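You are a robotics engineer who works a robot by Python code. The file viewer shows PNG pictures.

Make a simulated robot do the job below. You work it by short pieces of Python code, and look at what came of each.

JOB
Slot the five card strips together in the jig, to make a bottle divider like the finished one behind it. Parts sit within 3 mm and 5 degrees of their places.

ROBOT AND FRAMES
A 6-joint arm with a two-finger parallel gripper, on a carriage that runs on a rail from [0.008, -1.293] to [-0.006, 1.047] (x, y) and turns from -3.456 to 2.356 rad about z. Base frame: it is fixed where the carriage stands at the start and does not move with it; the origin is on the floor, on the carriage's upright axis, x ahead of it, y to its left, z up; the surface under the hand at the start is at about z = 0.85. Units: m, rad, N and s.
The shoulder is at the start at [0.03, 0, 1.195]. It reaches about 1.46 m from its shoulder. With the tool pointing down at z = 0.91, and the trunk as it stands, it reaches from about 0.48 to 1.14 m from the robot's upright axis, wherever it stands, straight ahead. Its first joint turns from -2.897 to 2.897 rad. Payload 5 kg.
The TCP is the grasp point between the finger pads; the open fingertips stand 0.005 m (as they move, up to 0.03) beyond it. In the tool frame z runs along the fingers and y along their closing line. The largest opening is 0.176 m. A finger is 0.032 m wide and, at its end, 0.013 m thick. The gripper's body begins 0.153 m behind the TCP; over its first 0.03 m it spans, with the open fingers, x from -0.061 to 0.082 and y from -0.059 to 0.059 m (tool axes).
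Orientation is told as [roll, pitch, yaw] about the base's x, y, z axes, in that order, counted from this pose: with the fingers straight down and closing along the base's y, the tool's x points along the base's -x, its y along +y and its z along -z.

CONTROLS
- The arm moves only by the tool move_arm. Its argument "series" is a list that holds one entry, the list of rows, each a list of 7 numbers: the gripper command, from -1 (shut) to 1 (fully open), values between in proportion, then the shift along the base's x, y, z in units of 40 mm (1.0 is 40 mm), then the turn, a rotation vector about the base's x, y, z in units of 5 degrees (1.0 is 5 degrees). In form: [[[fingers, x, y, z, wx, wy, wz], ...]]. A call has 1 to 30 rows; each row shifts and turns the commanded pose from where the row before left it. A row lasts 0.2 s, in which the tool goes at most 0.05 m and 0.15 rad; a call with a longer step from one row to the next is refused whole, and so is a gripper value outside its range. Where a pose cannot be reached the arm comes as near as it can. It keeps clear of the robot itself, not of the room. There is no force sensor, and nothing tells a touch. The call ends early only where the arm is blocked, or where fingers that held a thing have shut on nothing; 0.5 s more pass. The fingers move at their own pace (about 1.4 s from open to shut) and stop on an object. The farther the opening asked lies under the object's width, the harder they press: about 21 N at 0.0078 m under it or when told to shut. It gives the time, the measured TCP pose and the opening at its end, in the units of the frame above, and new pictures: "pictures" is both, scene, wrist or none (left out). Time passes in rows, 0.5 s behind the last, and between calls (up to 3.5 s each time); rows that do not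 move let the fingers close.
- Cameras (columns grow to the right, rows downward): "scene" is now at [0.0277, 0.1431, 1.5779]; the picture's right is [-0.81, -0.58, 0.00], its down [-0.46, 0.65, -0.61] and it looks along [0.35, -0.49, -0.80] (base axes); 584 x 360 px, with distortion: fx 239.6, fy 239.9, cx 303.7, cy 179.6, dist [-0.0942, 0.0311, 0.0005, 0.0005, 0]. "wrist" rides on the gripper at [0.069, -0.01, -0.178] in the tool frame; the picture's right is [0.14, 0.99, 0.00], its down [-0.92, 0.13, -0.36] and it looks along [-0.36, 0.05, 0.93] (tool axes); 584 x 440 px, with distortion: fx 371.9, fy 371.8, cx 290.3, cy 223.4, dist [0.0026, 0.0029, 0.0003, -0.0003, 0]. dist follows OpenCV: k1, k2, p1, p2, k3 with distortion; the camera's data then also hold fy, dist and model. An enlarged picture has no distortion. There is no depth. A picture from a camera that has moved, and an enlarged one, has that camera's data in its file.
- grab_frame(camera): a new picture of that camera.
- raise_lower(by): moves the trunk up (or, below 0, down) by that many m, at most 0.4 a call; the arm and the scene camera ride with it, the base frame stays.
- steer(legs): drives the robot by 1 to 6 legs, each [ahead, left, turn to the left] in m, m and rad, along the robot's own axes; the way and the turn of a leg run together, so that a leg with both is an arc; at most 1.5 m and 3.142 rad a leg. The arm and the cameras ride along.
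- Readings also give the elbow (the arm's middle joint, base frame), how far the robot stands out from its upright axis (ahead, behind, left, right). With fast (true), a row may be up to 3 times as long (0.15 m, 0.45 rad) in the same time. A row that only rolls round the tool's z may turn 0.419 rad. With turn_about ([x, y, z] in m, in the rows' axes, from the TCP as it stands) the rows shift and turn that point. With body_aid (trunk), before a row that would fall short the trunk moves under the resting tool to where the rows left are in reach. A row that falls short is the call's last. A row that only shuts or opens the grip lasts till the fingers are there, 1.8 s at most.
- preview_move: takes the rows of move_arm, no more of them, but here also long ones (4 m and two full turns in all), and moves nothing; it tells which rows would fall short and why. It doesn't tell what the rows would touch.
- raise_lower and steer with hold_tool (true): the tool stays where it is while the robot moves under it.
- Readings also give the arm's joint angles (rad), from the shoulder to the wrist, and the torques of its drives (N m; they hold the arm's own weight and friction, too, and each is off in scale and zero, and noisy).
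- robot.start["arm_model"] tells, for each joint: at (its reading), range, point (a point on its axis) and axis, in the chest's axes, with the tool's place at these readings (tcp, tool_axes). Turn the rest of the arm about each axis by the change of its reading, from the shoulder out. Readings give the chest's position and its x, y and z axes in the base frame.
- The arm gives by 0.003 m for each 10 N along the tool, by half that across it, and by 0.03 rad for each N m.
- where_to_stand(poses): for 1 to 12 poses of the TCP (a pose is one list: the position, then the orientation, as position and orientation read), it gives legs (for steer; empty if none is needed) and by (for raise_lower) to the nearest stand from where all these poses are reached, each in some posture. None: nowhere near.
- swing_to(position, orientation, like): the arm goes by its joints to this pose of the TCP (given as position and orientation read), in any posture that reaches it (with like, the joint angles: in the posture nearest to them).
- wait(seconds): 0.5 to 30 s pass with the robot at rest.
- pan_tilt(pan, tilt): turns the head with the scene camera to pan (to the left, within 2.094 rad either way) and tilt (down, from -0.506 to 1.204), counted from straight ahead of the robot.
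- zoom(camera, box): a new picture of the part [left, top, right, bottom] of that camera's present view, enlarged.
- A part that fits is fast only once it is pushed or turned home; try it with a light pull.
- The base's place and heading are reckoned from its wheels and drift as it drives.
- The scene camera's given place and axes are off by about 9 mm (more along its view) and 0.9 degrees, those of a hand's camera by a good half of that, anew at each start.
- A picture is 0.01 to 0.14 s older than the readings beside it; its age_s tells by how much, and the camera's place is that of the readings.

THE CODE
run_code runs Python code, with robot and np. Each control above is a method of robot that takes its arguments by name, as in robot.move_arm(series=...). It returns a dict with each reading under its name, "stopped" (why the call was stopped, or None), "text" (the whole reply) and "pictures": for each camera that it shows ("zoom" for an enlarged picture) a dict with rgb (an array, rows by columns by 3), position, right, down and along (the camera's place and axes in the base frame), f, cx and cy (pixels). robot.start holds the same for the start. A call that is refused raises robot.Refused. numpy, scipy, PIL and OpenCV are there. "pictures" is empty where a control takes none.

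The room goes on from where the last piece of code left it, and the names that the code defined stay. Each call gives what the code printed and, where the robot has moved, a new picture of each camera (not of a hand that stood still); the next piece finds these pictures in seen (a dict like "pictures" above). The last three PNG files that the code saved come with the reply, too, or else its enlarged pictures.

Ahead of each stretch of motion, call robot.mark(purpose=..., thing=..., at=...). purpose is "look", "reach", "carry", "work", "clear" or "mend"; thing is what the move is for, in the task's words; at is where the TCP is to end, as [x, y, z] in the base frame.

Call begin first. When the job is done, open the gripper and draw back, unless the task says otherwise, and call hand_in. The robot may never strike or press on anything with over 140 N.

Request:
begin()

```text
The code runs in /workdir/runs/start0.
time: 0.0
position: [0.6102, -0.177, 1.2195]
orientation: [0.001, -0.001, 0.0]
finger_gap: 0.1763
joint angles: [0.297, 0.26, 0.0, 1.983, 0.0, 0.901, -0.297]
joint torques: [0.69, -29.2, 2.61, -16.08, 0.15, -0.45, -0.4]
elbow: [0.2303, -0.0617, 1.8096]
trunk travel left (down, up): [-0.162, 0.188]
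robot x, y, heading: [0.0032, 0.0011, 0.005]
stands out: [0.676, 0.247, 1.278, 1.524]
chest position: [0.0007, -0.0004, 1.194]
chest axes: [[1.0, 0.0, 0.0], [0.0, 1.0, 0.0], [0.0, 0.0, 1.0]]
head pan, tilt: [-0.951, 0.92]
at 0 s; pictures: scene, wrist
```

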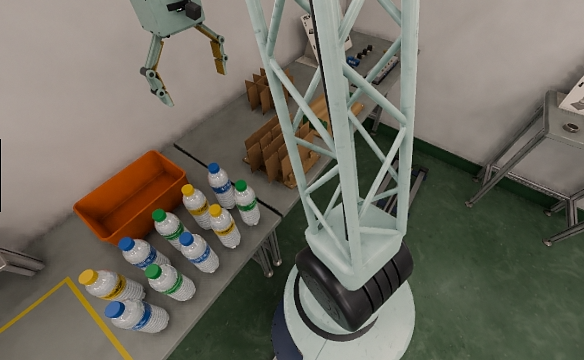

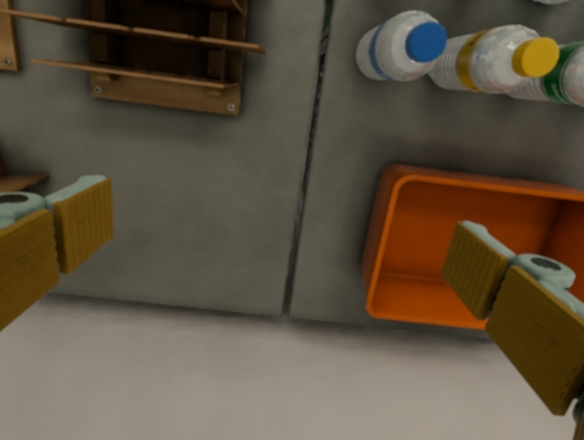

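```python
s=robot.start
print(s.keys())
print(s['text'])
print(s['arm_model'])
for k,p in s['pictures'].items():
    print(k,{a:b for a,b in p.items() if a!='rgb'})
z=robot.zoom(camera='scene',box=[220,50,400,200])
print(z['text'])
```

```text
dict_keys(['stopped', 'text', 'time', 'position', 'orientation', 'finger_gap', 'joint angles', 'joint torques', 'elbow', 'trunk travel left (down, up)', 'robot x, y, heading', 'stands out', 'chest position', 'chest axes', 'head pan, tilt', 'pictures', 'arm_model'])
time: 0.0
position: [0.6102, -0.177, 1.2195]
orientation: [0.001, -0.001, 0.0]
finger_gap: 0.1763
joint angles: [0.297, 0.26, 0.0, 1.983, 0.0, 0.901, -0.297]
joint torques: [0.69, -29.2, 2.61, -16.08, 0.15, -0.45, -0.4]
elbow: [0.2303, -0.0617, 1.8096]
trunk travel left (down, up): [-0.162, 0.188]
robot x, y, heading: [0.0032, 0.0011, 0.005]
stands out: [0.676, 0.247, 1.278, 1.524]
chest position: [0.0007, -0.0004, 1.194]
chest axes: [[1.0, 0.0, 0.0], [0.0, 1.0, 0.0], [0.0, 0.0, 1.0]]
head pan, tilt: [-0.951, 0.92]
{'at': [0.29653, 0.25988, 0.0, 1.982, 0.0, 0.89972, -0.29653], 'range': [[-2.86234, 2.86234], [-1.46608, 2.05949], [0.0, 0.0], [0.03491, 2.56563], [-2.86234, 2.86234], [-2.00713, 2.00713], [-3.00197, 3.00197]], 'point': [[0.03, 0.0, -0.178], [0.03, 0.0, 0.0], [0.0779, -0.0146, 0.1883], [0.2312, -0.0615, 0.6162], [0.3707, -0.1041, 0.5579], [0.6103, -0.1773, 0.359], [0.6103, -0.1773, 0.289]], 'axis': [[0.0, 0.0, -1.0], [0.2922, 0.9564, 0.0], [0.0, 0.0, 0.0], [0.2922, 0.9564, 0.0], [0.749, -0.2289, -0.6218], [0.2922, 0.9564, -0.0001], [0.0, -0.0001, -1.0]], 'slides': [False, False, False, False, False, False, False], 'tcp': [0.6103, -0.1773, 0.026], 'tool_axes': [[-1.0, -0.0001, 0.0], [-0.0001, 1.0, -0.0001], [0.0, -0.0001, -1.0]]}
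scene {'position': array([0.0277, 0.1431, 1.5779]), 'right': array([-0.8137, -0.5812,  0.    ]), 'down': array([-0.4626,  0.6477, -0.6054]), 'along': array([ 0.3519, -0.4926, -0.7959]), 'f': 239.6, 'cx': 303.7, 'cy': 179.6, 'fy': 239.9, 'dist': array([-0.0942,  0.0311,  0.0005,  0.0005,  0.    ]), 'model': 'radial', 'age_s': 0.054}
wrist {'position': array([ 0.5399, -0.1875,  1.3986]), 'right': array([-1.388e-01,  9.903e-01, -7.000e-04]), 'down': array([0.923 , 0.1296, 0.3624]), 'along': array([ 0.359 ,  0.0496, -0.932 ]), 'f': 371.9, 'cx': 290.3, 'cy': 223.4, 'fy': 371.8, 'dist': array([ 0.0026,  0.0029,  0.0003, -0.0003,  0.    ]), 'model': 'radial', 'age_s': 0.027}
2.31 times; it has an f, cx and cy of its own
at 0 s; pictures: 002_zoom.png
```

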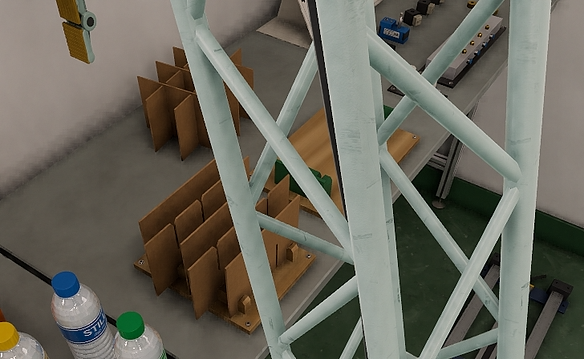

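```python
import cv2
from PIL import Image
from scipy.spatial.transform import Rotation as Rot
def ray(p,u,v):
    f=p['f'];fy=p.get('fy',f)
    K=np.array([[f,0,p['cx']],[0,fy,p['cy']],[0,0,1.]])
    d=p.get('dist',None)
    if d is None: x,y=(u-p['cx'])/f,(v-p['cy'])/fy
    else: x,y=cv2.undistortPoints(np.array([[[u,v]]],float),K,np.array(d,float))[0,0]
    return np.array(p['along'])+x*np.array(p['right'])+y*np.array(p['down'])
def hit(p,u,v,z=0.85,ax=2):
    r=ray(p,u,v);o=np.array(p['position'])
    return o+r*(z-o[ax])/r[ax]
def proj(p,P):
    P=np.atleast_2d(np.array(P,float))-np.array(p['position'])
    c=np.stack([P@np.array(p['right']),P@np.array(p['down']),P@np.array(p['along'])],1)
    f=p['f'];fy=p.get('fy',f)
    K=np.array([[f,0,p['cx']],[0,fy,p['cy']],[0,0,1.]])
    d=p.get('dist',None)
    d=np.zeros(5) if d is None else np.array(d,float)
    return cv2.projectPoints(c,np.zeros(3),np.zeros(3),K,d)[0][:,0]
def save(p,name,s=2):
    im=p['rgb'] if isinstance(p,dict) else p
    Image.fromarray(np.asarray(im).astype(np.uint8)).resize((int(im.shape[1]*s),int(im.shape[0]*s)),Image.LANCZOS).save(name)
np.set_printoptions(precision=4,suppress=True)
S0=s['pictures']['scene'];W0=s['pictures']['wrist']
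for uv in [(90,97),(240,114),(20,70),(48,179)]:
    print(uv,hit(W0,*uv,0.86))
for uv in [(33,61),(236,88),(265,49)]:
    print(uv,hit(W0,*uv,0.96))
Z=z['pictures']['zoom']
print({a:b for a,b in Z.items() if a!='rgb'})
for uv in [(135,262),(248,333),(313,258),(418,137),(180,160)]:
    print(uv,hit(Z,*uv,0.86))
a=robot.zoom(camera='scene',box=[235,100,335,200])['pictures']['zoom'];save(a,'a.png')
b=robot.zoom(camera='scene',box=[235,55,305,125])['pictures']['zoom'];save(b,'b.png')
c=robot.zoom(camera='wrist',box=[0,0,280,210])['pictures']['zoom'];save(c,'c.png')
A0,B0,C0=a,b,c
```

```text
(90, 97) [ 0.6013 -0.4565  0.86  ]
(240, 114) [ 0.595 -0.251  0.86 ]
(20, 70) [ 0.5797 -0.5468  0.86  ]
(48, 179) [ 0.7273 -0.5243  0.86  ]
(33, 61) [ 0.5611 -0.4652  0.96  ]
(236, 88) [ 0.5577 -0.2461  0.96  ]
(265, 49) [ 0.5143 -0.2187  0.96  ]
{'position': array([0.0277, 0.1431, 1.5779]), 'right': array([-0.8137, -0.5812,  0.    ]), 'down': array([-0.4626,  0.6477, -0.6054]), 'along': array([ 0.3519, -0.4926, -0.7959]), 'f': 554.0, 'cx': 276.7, 'cy': 311.4, 'age_s': 0.054}
(135, 262) [ 0.6095 -0.2456  0.86  ]
(248, 333) [ 0.3571 -0.2399  0.86  ]
(313, 258) [ 0.3617 -0.4342  0.86  ]
(418, 137) [ 0.3716 -0.8587  0.86  ]
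(180, 160) [ 0.7341 -0.5039  0.86  ]
at 0 s; pictures: a.png, b.png, c.png
```

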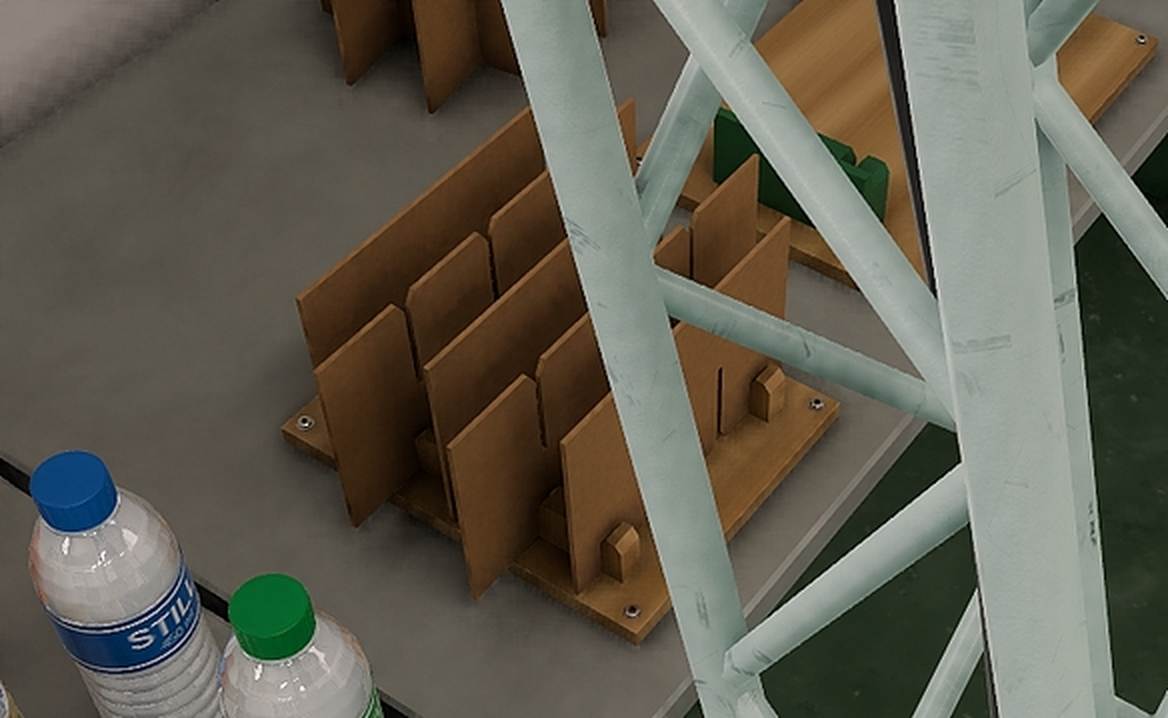

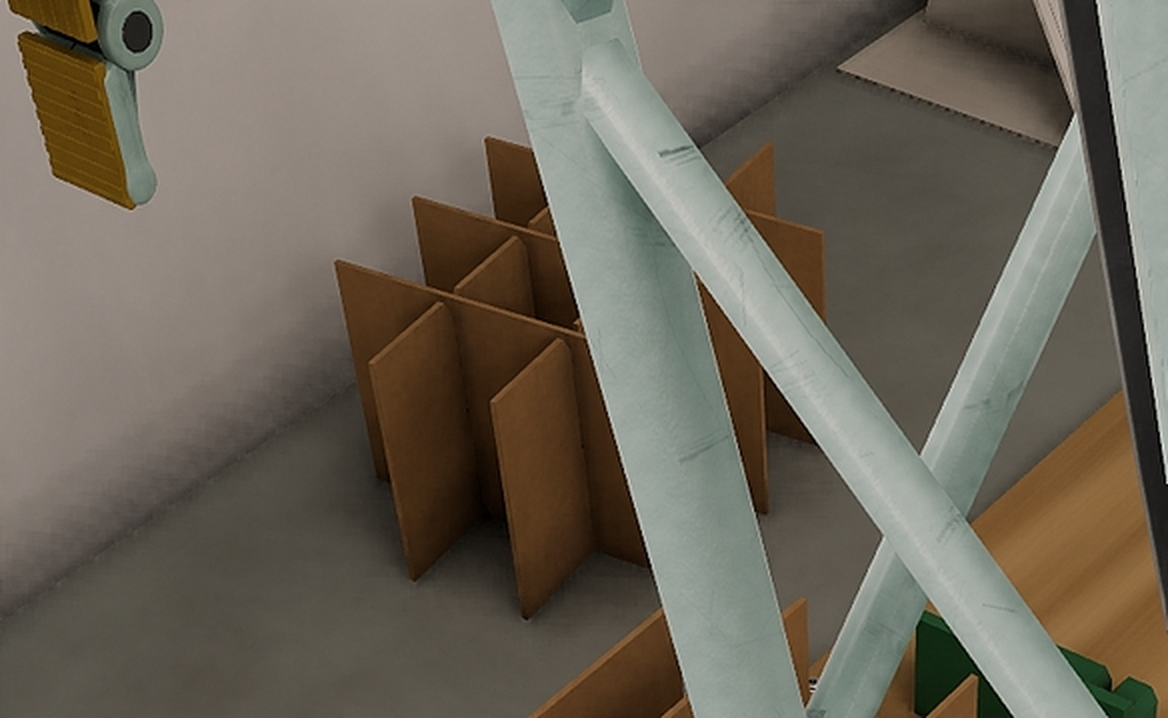

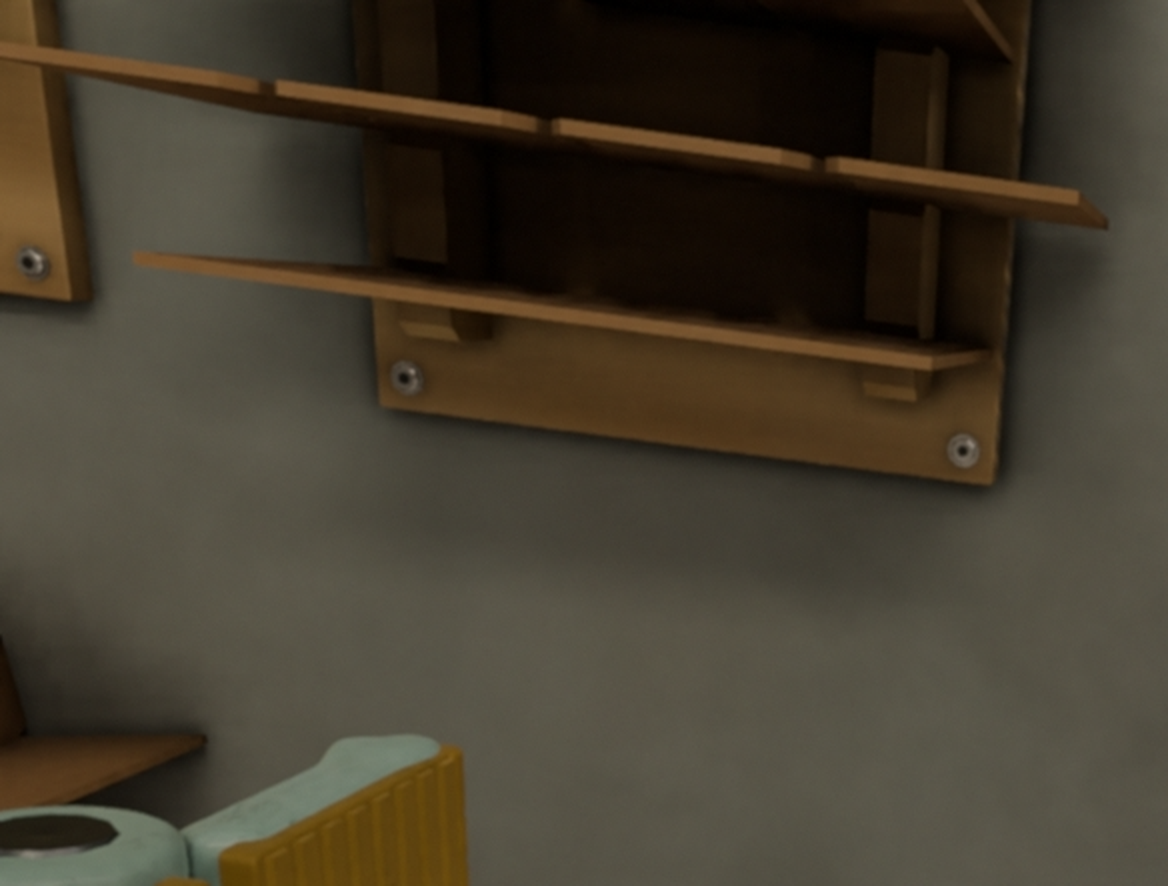

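```python
def tri(obs):
    A=np.zeros((3,3));b=np.zeros(3)
    for p,u,v in obs:
        r=ray(p,u,v);r/=np.linalg.norm(r);M=np.eye(3)-np.outer(r,r);A+=M;b+=M@np.array(p['position'])
    X=np.linalg.solve(A,b)
    return X,[np.round(proj(p,X)[0]-[u,v],1) for p,u,v in obs]
print(tri([(A0,298/2,298/2),(C0,932/2,362/2)]))
print(tri([(A0,315/2,372/2),(C0,1078/2,196/2)]))
print(tri([(A0,354/2,527/2),(C0,1107/2,224/2)]))
print(tri([(A0,305/2,422/2),(C0,962/2,450/2)]))
print(tri([(A0,633/2,100/2),(C0,134/2,258/2)]))
print(tri([(A0,430/2,112/2),(C0,205/2,740/2)]))
print(robot.where_to_stand(poses=[[0.40,-0.35,0.98,0,0,-1.571],[0.40,-0.35,1.16,0,0,-1.571],[0.56,-0.35,0.98,0,0,-1.571],[0.48,-0.78,0.98,0,0,0],[0.48,-0.7,0.98,0,0,-1.571]])['text'])
print(robot.preview_move(series=[[[1,-0.09/0.04,-0.17/0.04,-0.07/0.04,0,0,-18]]])['text'])
```

```text
(array([ 0.56  , -0.2492,  0.9848]), [array([ 6.8, -2.8]), array([12.3,  9.3])])
(array([ 0.5178, -0.2173,  0.9839]), [array([ 7.2, -2.9]), array([12.4, 10.4])])
(array([ 0.5177, -0.2168,  0.8653]), [array([ 7.5, -3. ]), array([11.1,  9.3])])
(array([ 0.591 , -0.2557,  0.8675]), [array([ 7.2, -2.8]), array([10.9,  8.3])])
(array([ 0.5568, -0.4915,  0.9431]), [array([-8.8,  7.4]), array([-29.3, -14.2])])
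(array([ 0.7223, -0.5083,  0.8671]), [array([ 4.9, -3.9]), array([13.5,  4.5])])
legs: []
by: 0.0
every row is in reach
at 0 s; pictures: scene, wrist
```

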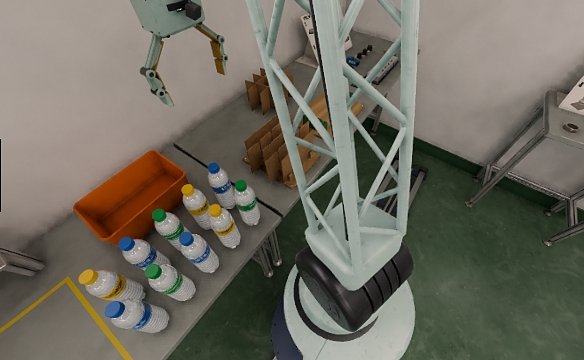

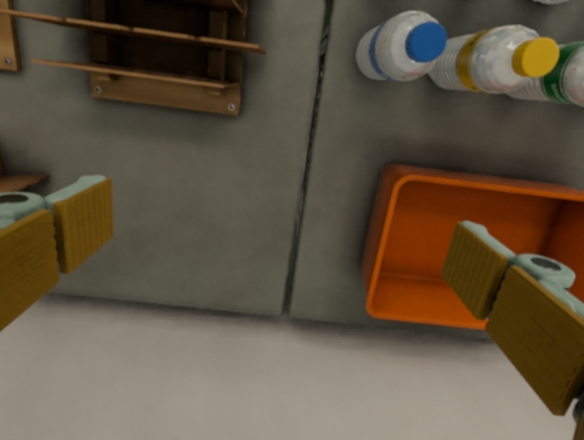

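```python
R0=np.diag([-1.,1,-1])
def Rof(o): return Rot.from_euler('xyz',o).as_matrix()@R0
last=s
cmdP=np.array(s['position'],float);cmdR=Rot.from_euler('xyz',s['orientation']);cmdG=1.0
def g_of(gap): return float(np.clip(gap/0.176*2-1,-1,1))
VIEWS={}
def mosaic(name,cam='wrist',k=3):
    base=robot.grab_frame(camera=cam)
    p=base['pictures'][cam];H,W=p['rgb'].shape[:2]
    f=p['f']*k;cx=(p['cx']+0.5)*k-0.5;cy=(p['cy']+0.5)*k-0.5
    acc=np.zeros((H*k,W*k,3));wt=np.zeros((H*k,W*k))
    Rm=np.stack([p['right'],p['down'],p['along']]);K=np.array([[f,0,cx],[0,f,cy],[0,0,1]])
    w,h=W/k+8,H/k+6
    for i in range(k):
        for j in range(k):
            l=(W-w)*i/(k-1);t=(H-h)*j/(k-1)
            q=robot.zoom(camera=cam,box=[int(l),int(t),int(l+w),int(t+h)])['pictures']['zoom']
            Kq=np.array([[q['f'],0,q['cx']],[0,q['f'],q['cy']],[0,0,1]])
            Hm=K@np.linalg.inv(Kq)
            m=cv2.warpPerspective(np.ones(q['rgb'].shape[:2],np.float32),Hm,(W*k,H*k))
            acc+=cv2.warpPerspective(q['rgb'].astype(np.float32),Hm,(W*k,H*k));wt+=m
    out=dict(rgb=(acc/np.maximum(wt,1e-6)[...,None]).clip(0,255).astype(np.uint8),position=p['position'],right=p['right'],down=p['down'],along=p['along'],f=f,cx=cx,cy=cy,raw=p,tcp=np.array(last['position']),ori=np.array(last['orientation']),gap=last['finger_gap'])
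    VIEWS[name]=out
    return out
def bright(im,g=0.65): return (255*(im/255.)**g).astype(np.uint8)
r=robot.grab_frame(camera='wrist');print(r['text']);print({a:b for a,b in r['pictures']['wrist'].items() if a!='rgb'})
print({a:b for a,b in C0.items() if a!='rgb'},C0['rgb'].shape)
v=mosaic('v0');save(bright(v['rgb']),'m.png',1)
```

```text
taken
{'position': array([ 0.5399, -0.1875,  1.3986]), 'right': array([-0.1388,  0.9903, -0.0007]), 'down': array([0.923 , 0.1296, 0.3624]), 'along': array([ 0.359 ,  0.0496, -0.932 ]), 'f': 371.9, 'cx': 290.3, 'cy': 223.4, 'fy': 371.8, 'dist': array([ 0.0026,  0.0029,  0.0003, -0.0003,  0.    ]), 'model': 'radial', 'age_s': 0.027}
{'position': array([ 0.5399, -0.1875,  1.3986]), 'right': array([-0.1388,  0.9903, -0.0007]), 'down': array([0.923 , 0.1296, 0.3624]), 'along': array([ 0.359 ,  0.0496, -0.932 ]), 'f': 778.1, 'cx': 605.3, 'cy': 468.5, 'age_s': 0.027} (443, 584, 3)
at 0 s; pictures: m.png
```

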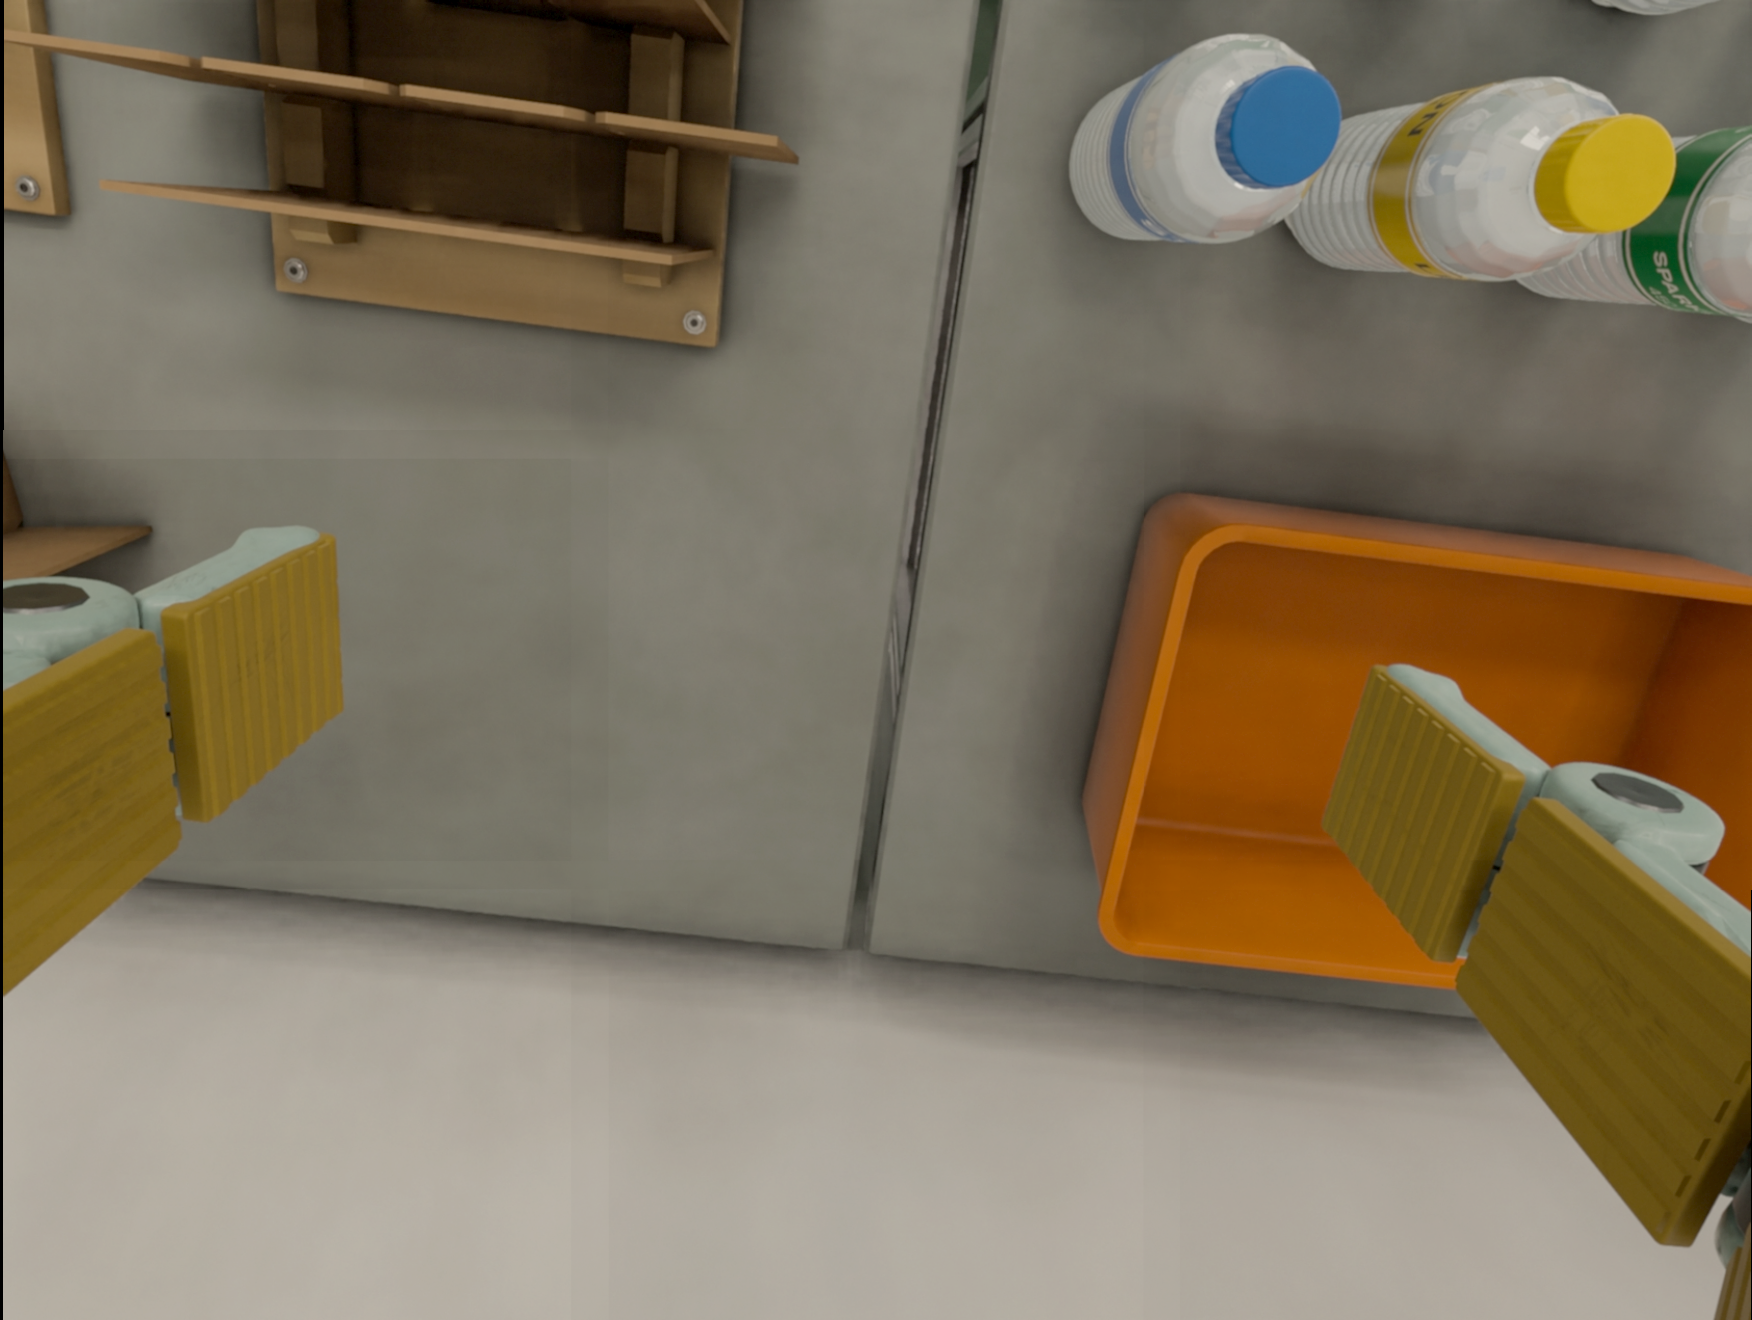

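```python
def rows_to(P0,Q0,G0,P1,Q1,G1,vmax=0.03,wmax=0.12,n=None,ease=True):
    d=np.array(P1,float)-P0;w=(Q1*Q0.inv()).as_rotvec()
    if n is None:
        n=max(1,int(np.ceil(max(np.linalg.norm(d)/vmax,np.linalg.norm(w)/wmax)-1e-9)))
        if ease and n>=2:n+=1
    wts=np.ones(n)
    if ease and n>=3: wts[0]=wts[-1]=0.5
    wts/=wts.sum();cs=np.cumsum(wts)
    return [[float(np.clip(G0+(G1-G0)*c,-1,1))]+list(map(float,d*a/0.04))+list(map(float,w*a/np.radians(5))) for a,c in zip(wts,cs)]
def Q(yaw,roll=0,pitch=0): return Rot.from_euler('xyz',[roll,pitch,yaw],degrees=True)
LOG=[]
def go(*wps,pics='none',preview=False):
    """each wp: dict(p, q, gap, v, n)"""
    global cmdP,cmdR,cmdG,last
    P,Qq,G=cmdP.copy(),cmdR,cmdG;rows=[]
    for w in wps:
        P1=np.array(w.get('p',P),float);Q1=w.get('q',Qq);G1=g_of(w['gap']) if 'gap' in w else G
        rows+=rows_to(P,Qq,G1 if w.get('now') else G,P1,Q1,G1,w.get('v',0.03),w.get('w',0.12),w.get('n'),w.get('ease',True))
        P,Qq,G=P1,Q1,G1
    if preview:
        print(len(rows),robot.preview_move(series=[rows])['text']);return
    r=robot.move_arm(series=[rows],pictures=pics)
    cmdP,cmdR,cmdG=P,Qq,G;last=r
    e=(Rot.from_euler('xyz',r['orientation'])*cmdR.inv()).as_rotvec()
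    LOG.append((cmdP.copy(),cmdR,r))
    print('rows',len(rows),'stopped',r['stopped'],'pos',r['position'],'err mm',np.round((np.array(r['position'])-cmdP)*1e3,1),'ori',r['orientation'],'err mrad',np.round(e*1e3,1),'gap',r['finger_gap'])
    print('  joints',r['joint angles'],'tq',r['joint torques'],'chest',r['chest position'])
    return r
cmdR=Q(0)
robot.mark(purpose='reach',thing='first long card strip',at=[0.52,-0.35,0.985])
r=go(dict(p=[0.55,-0.295,1.195],q=Q(-55)))
print(r['text'])
v=mosaic('v1');save(bright(v['rgb']),'m.png',1)
```

```text
rows 9 stopped None pos [0.5497, -0.2949, 1.1957] err mm [-0.3  0.1  0.7] ori [0.003, -0.002, -0.961] err mrad [ 0.1 -3.6 -1.1] gap 0.1763
  joints [0.517, 0.269, 0.0, 2.032, 0.003, 0.84, 0.442] tq [0.71, -28.78, 2.7, -14.97, 0.32, -0.7, -0.69] chest [0.0005, -0.0003, 1.194]
time: 2.4
position: [0.5497, -0.2949, 1.1957]
orientation: [0.003, -0.002, -0.961]
finger_gap: 0.1763
joint angles: [0.517, 0.269, 0.0, 2.032, 0.003, 0.84, 0.442]
joint torques: [0.71, -28.78, 2.7, -14.97, 0.32, -0.7, -0.69]
elbow: [0.2195, -0.1056, 1.8064]
joints allow a turn about the tool's z of: [2.443, -3.316]
trunk travel left (down, up): [-0.162, 0.188]
robot x, y, heading: [0.0032, 0.0011, 0.005]
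stands out: [0.653, 0.247, 1.278, 1.524]
chest position: [0.0005, -0.0003, 1.194]
chest axes: [[1.0, 0.0, 0.0002], [0.0, 1.0, 0.0], [-0.0002, 0.0, 1.0]]
head pan, tilt: [-0.951, 0.92]
at 2 s; pictures: scene, wrist, m.png
```

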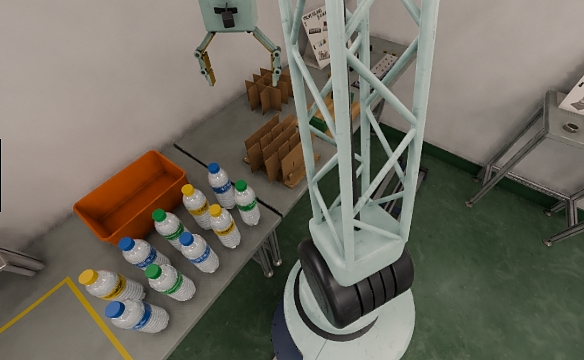

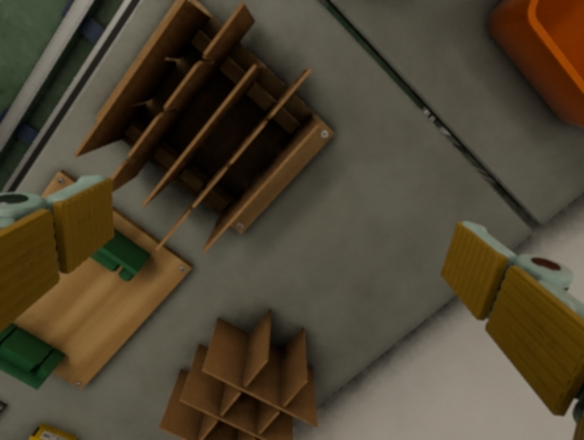

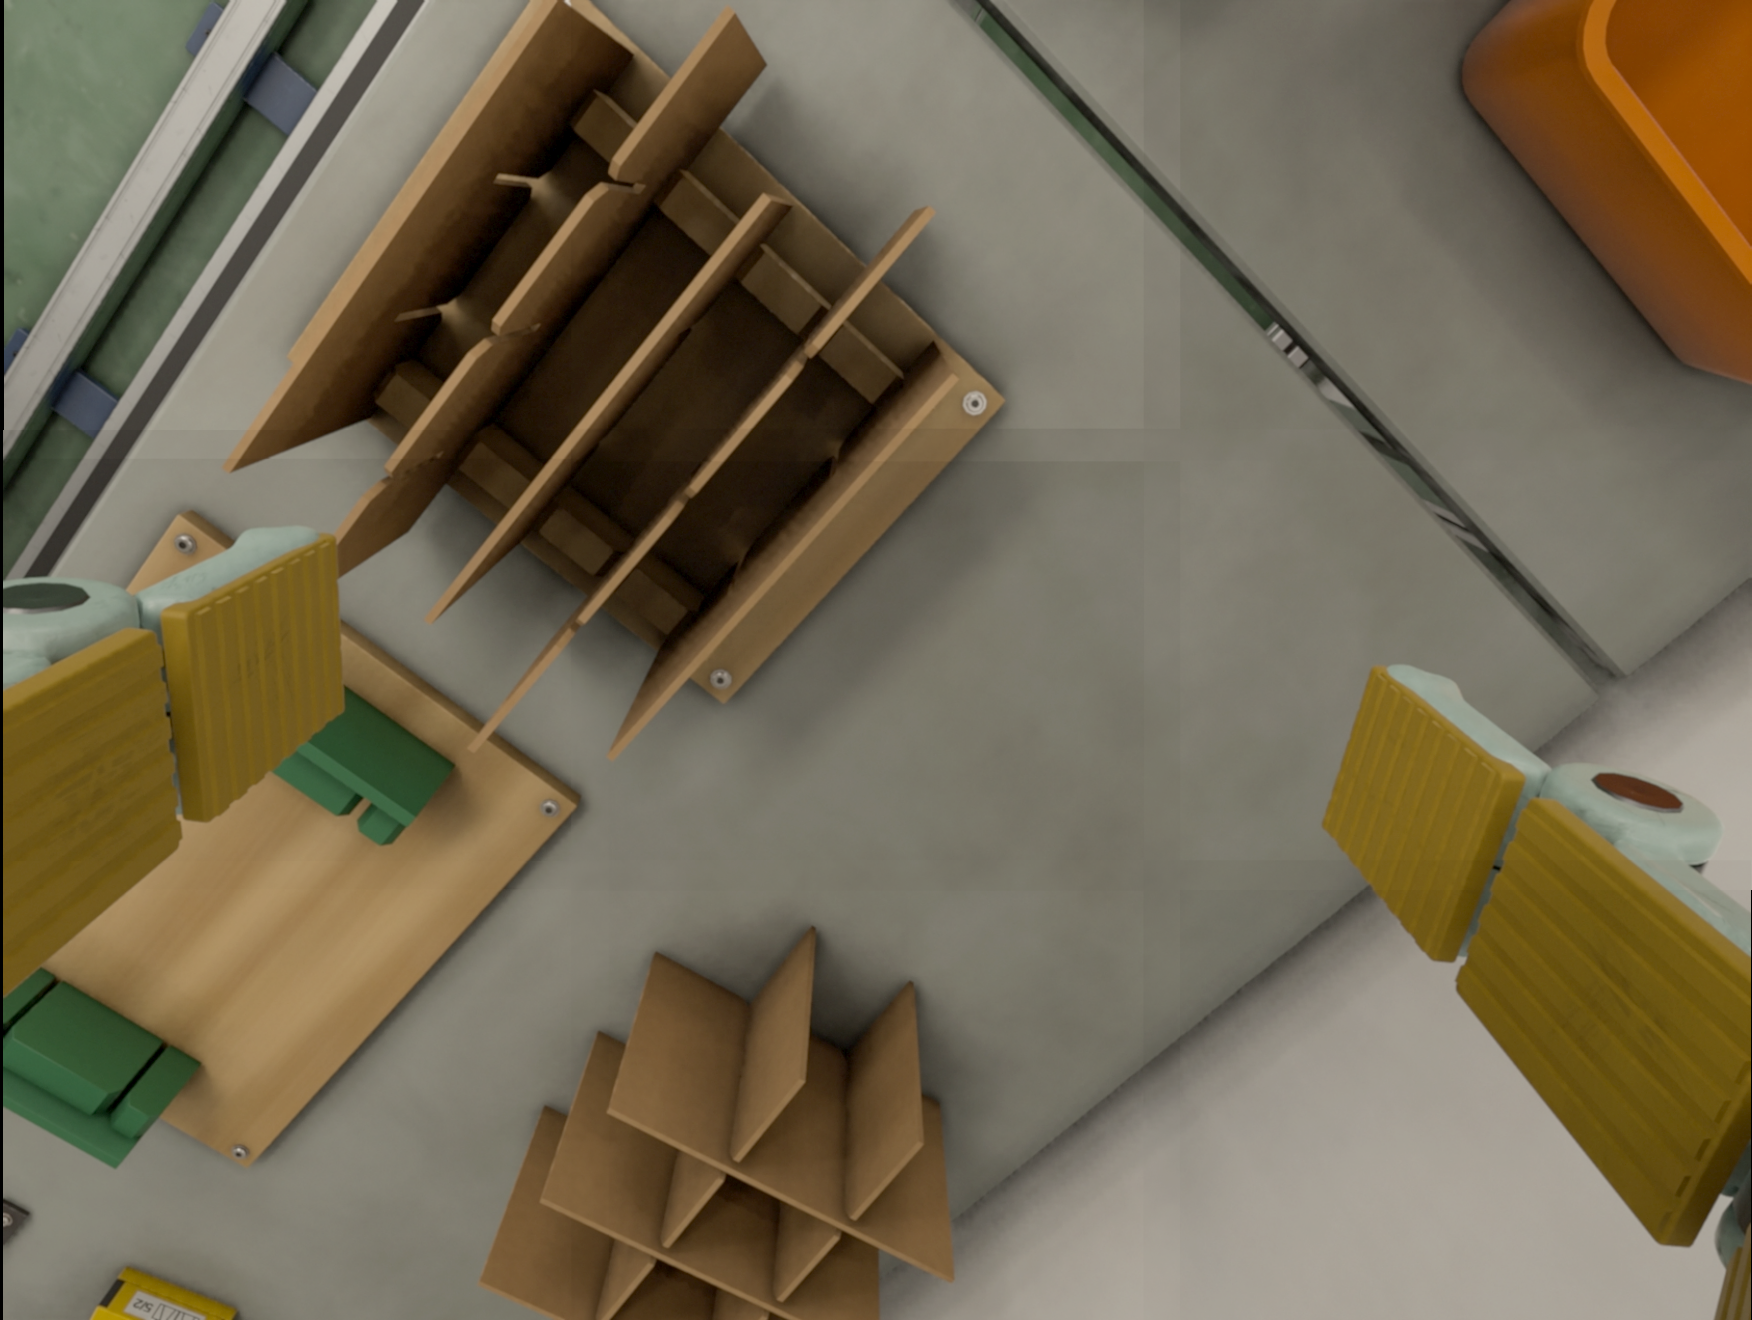

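```python
A1=robot.zoom(camera='scene',box=[235,105,325,195])['pictures']['zoom'];save(bright(A1['rgb']),'a.png')
v0,v1=VIEWS['v0'],VIEWS['v1']
print(tri([(v0,779,141),(v1,927,211)]))
print(tri([(v0,399,91),(v1,686,497)]))
print(tri([(v0,694,322),(v1,974,403)]))
print(tri([(v0,295,270),(v1,720,679)]))
print(tri([(v0,27,187),(v1,549,808)]))
r=go(dict(p=[0.52,-0.35,1.15],q=Q(-90)))
v=mosaic('v2');save(bright(v['rgb']),'m.png',1)
```

```text
(array([ 0.5115, -0.224 ,  0.9612]), [array([ 2.9, -4. ]), array([1.2, 5.1])])
(array([ 0.5142, -0.3567,  0.9622]), [array([ 3.4, -4.2]), array([1.2, 5. ])])
(array([ 0.5856, -0.2629,  0.8596]), [array([ 3.1, -3.8]), array([1. , 4.9])])
(array([ 0.5887, -0.4463,  0.855 ]), [array([ 3.7, -3.5]), array([0.7, 4.6])])
(array([ 0.5701, -0.5644,  0.8531]), [array([ 4.4, -3.3]), array([0.3, 4.5])])
rows 7 stopped None pos [0.5193, -0.3501, 1.1523] err mm [-0.7 -0.1  2.3] ori [0.002, 0.001, -1.572] err mrad [ 1.  -2.  -1.2] gap 0.1763
  joints [0.621, 0.321, 0.0, 2.068, 0.002, 0.75, 0.949] tq [1.15, -30.76, 2.96, -14.02, 0.02, -0.31, -0.41] chest [0.0007, -0.0003, 1.1941]
at 4 s; pictures: scene, wrist, a.png, m.png
```

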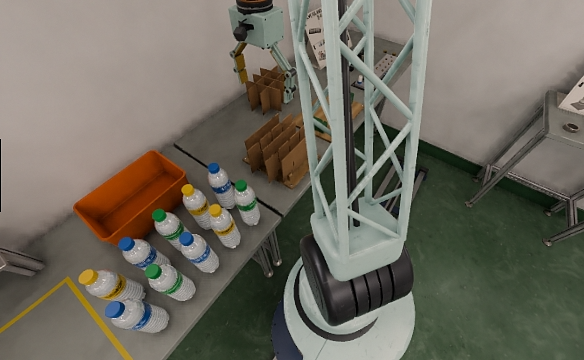

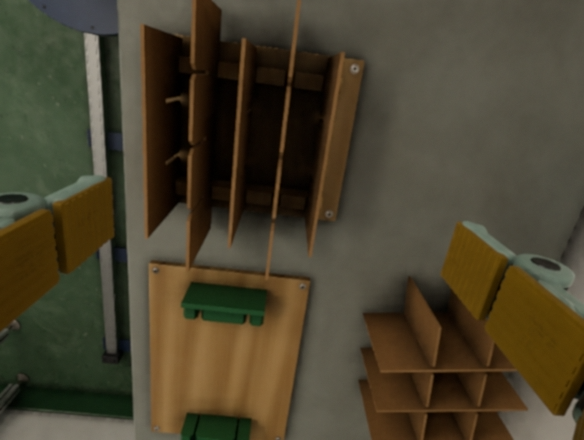

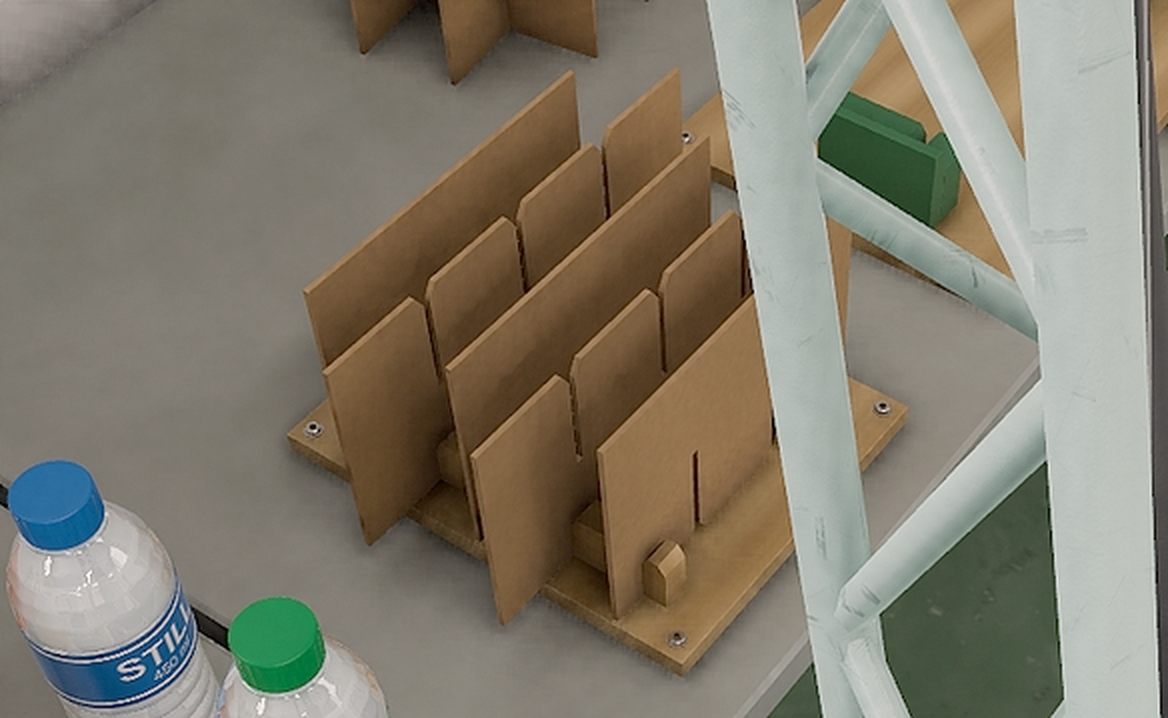

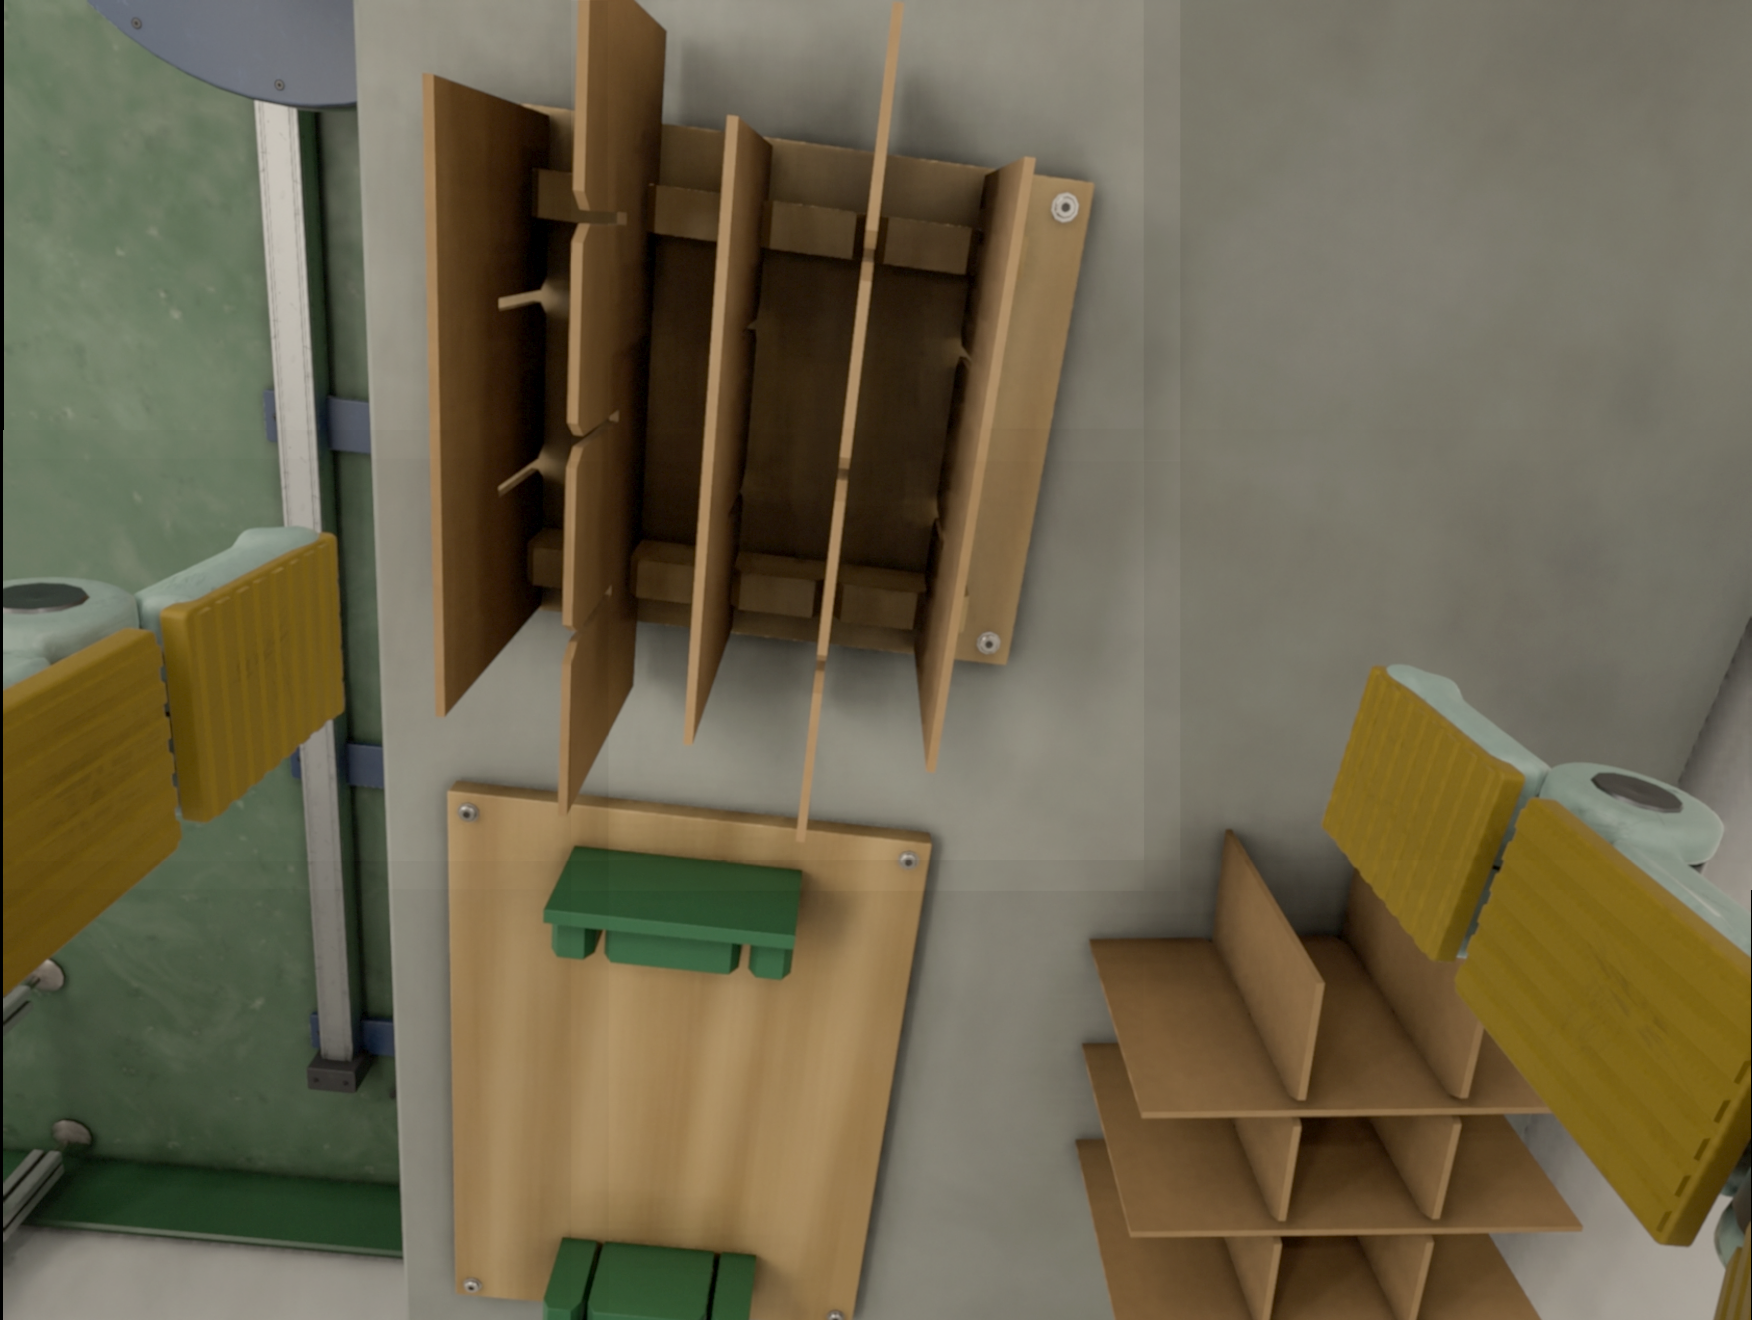

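```python
A2=robot.zoom(camera='scene',box=[285,85,365,165])['pictures']['zoom']
OBS={
'v0':dict(S5a=(671,260),S5b=(104,185),L4a=(779,141),RS1=(694,322),RS2=(295,270),JS1=(27,187),RC1=(716,346),RC2=(276,289),L4m=(399,91)),
'v1':dict(S1b=(230,469),L2a=(732,10),S3a=(768,196),S3b=(430,621),L4a=(926,210),L4b=(473,749),S5a=(953,377),S5b=(612,757),RS1=(974,403),RS2=(720,679),JS1=(549,808),JS2=(184,544),JS3=(239,1152),RC1=(1005,400),RC2=(724,703),D1=(609,1110),D2=(542,1200),D3=(803,1081),D4=(952,1279)),
'v2':dict(S1a=(429,75),S1b=(441,714),L2b=(563,811),S3a=(732,117),S3b=(688,741),L4a=(897,5),L4b=(800,839),S5a=(1029,159),S5b=(930,770),RS1=(1065,207),RS2=(988,643),JS1=(908,861),JS2=(467,813),JS4=(471,1286),RC1=(1094,183),RC2=(1006,663),D1=(1142,1114),D2=(1130,1233),D3=(1320,985),D4=(1581,1227))}
def sheet(items,name,r=16,sc=7,cols=7):
    tiles=[]
    for vn,lab,(u,v) in items:
        im=bright(VIEWS[vn]['rgb'])
        N=2*r*sc
        M=np.array([[sc,0,N/2-u*sc],[0,sc,N/2-v*sc]],float)
        t=cv2.warpAffine(im,M,(N,N),flags=cv2.INTER_CUBIC)
        c=N//2
        for d in range(-r,r+1,1):
            if abs(d)>=2 and d%2==0:
                cv2.circle(t,(c+d*sc,c),1,(255,0,0),-1);cv2.circle(t,(c,c+d*sc),1,(255,0,0),-1)
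        cv2.circle(t,(c,c),2,(0,0,255),-1)
        cv2.putText(t,f'{vn} {lab} {u:.1f},{v:.1f}',(3,14),0,0.45,(255,255,0),1,cv2.LINE_AA)
        t[0]=0;t[:,0]=0
        tiles.append(t)
    while len(tiles)%cols: tiles.append(np.zeros_like(tiles[0]))
    Image.fromarray(np.vstack([np.hstack(tiles[i:i+cols]) for i in range(0,len(tiles),cols)])).save(name)
def its(vn): return [(vn,k,uv) for k,uv in OBS[vn].items()]
sheet(its('v0')+its('v1'),'a.png')
sheet(its('v2')+[('v2','f',p) for p in [(335,537),(343,710),(1372,668),(1322,825),(187,605),(208,818),(1503,772),(1434,957)]],'b.png')
save(bright(A2['rgb']),'c.png')
```

```text
at 4 s; pictures: a.png, b.png, c.png
```

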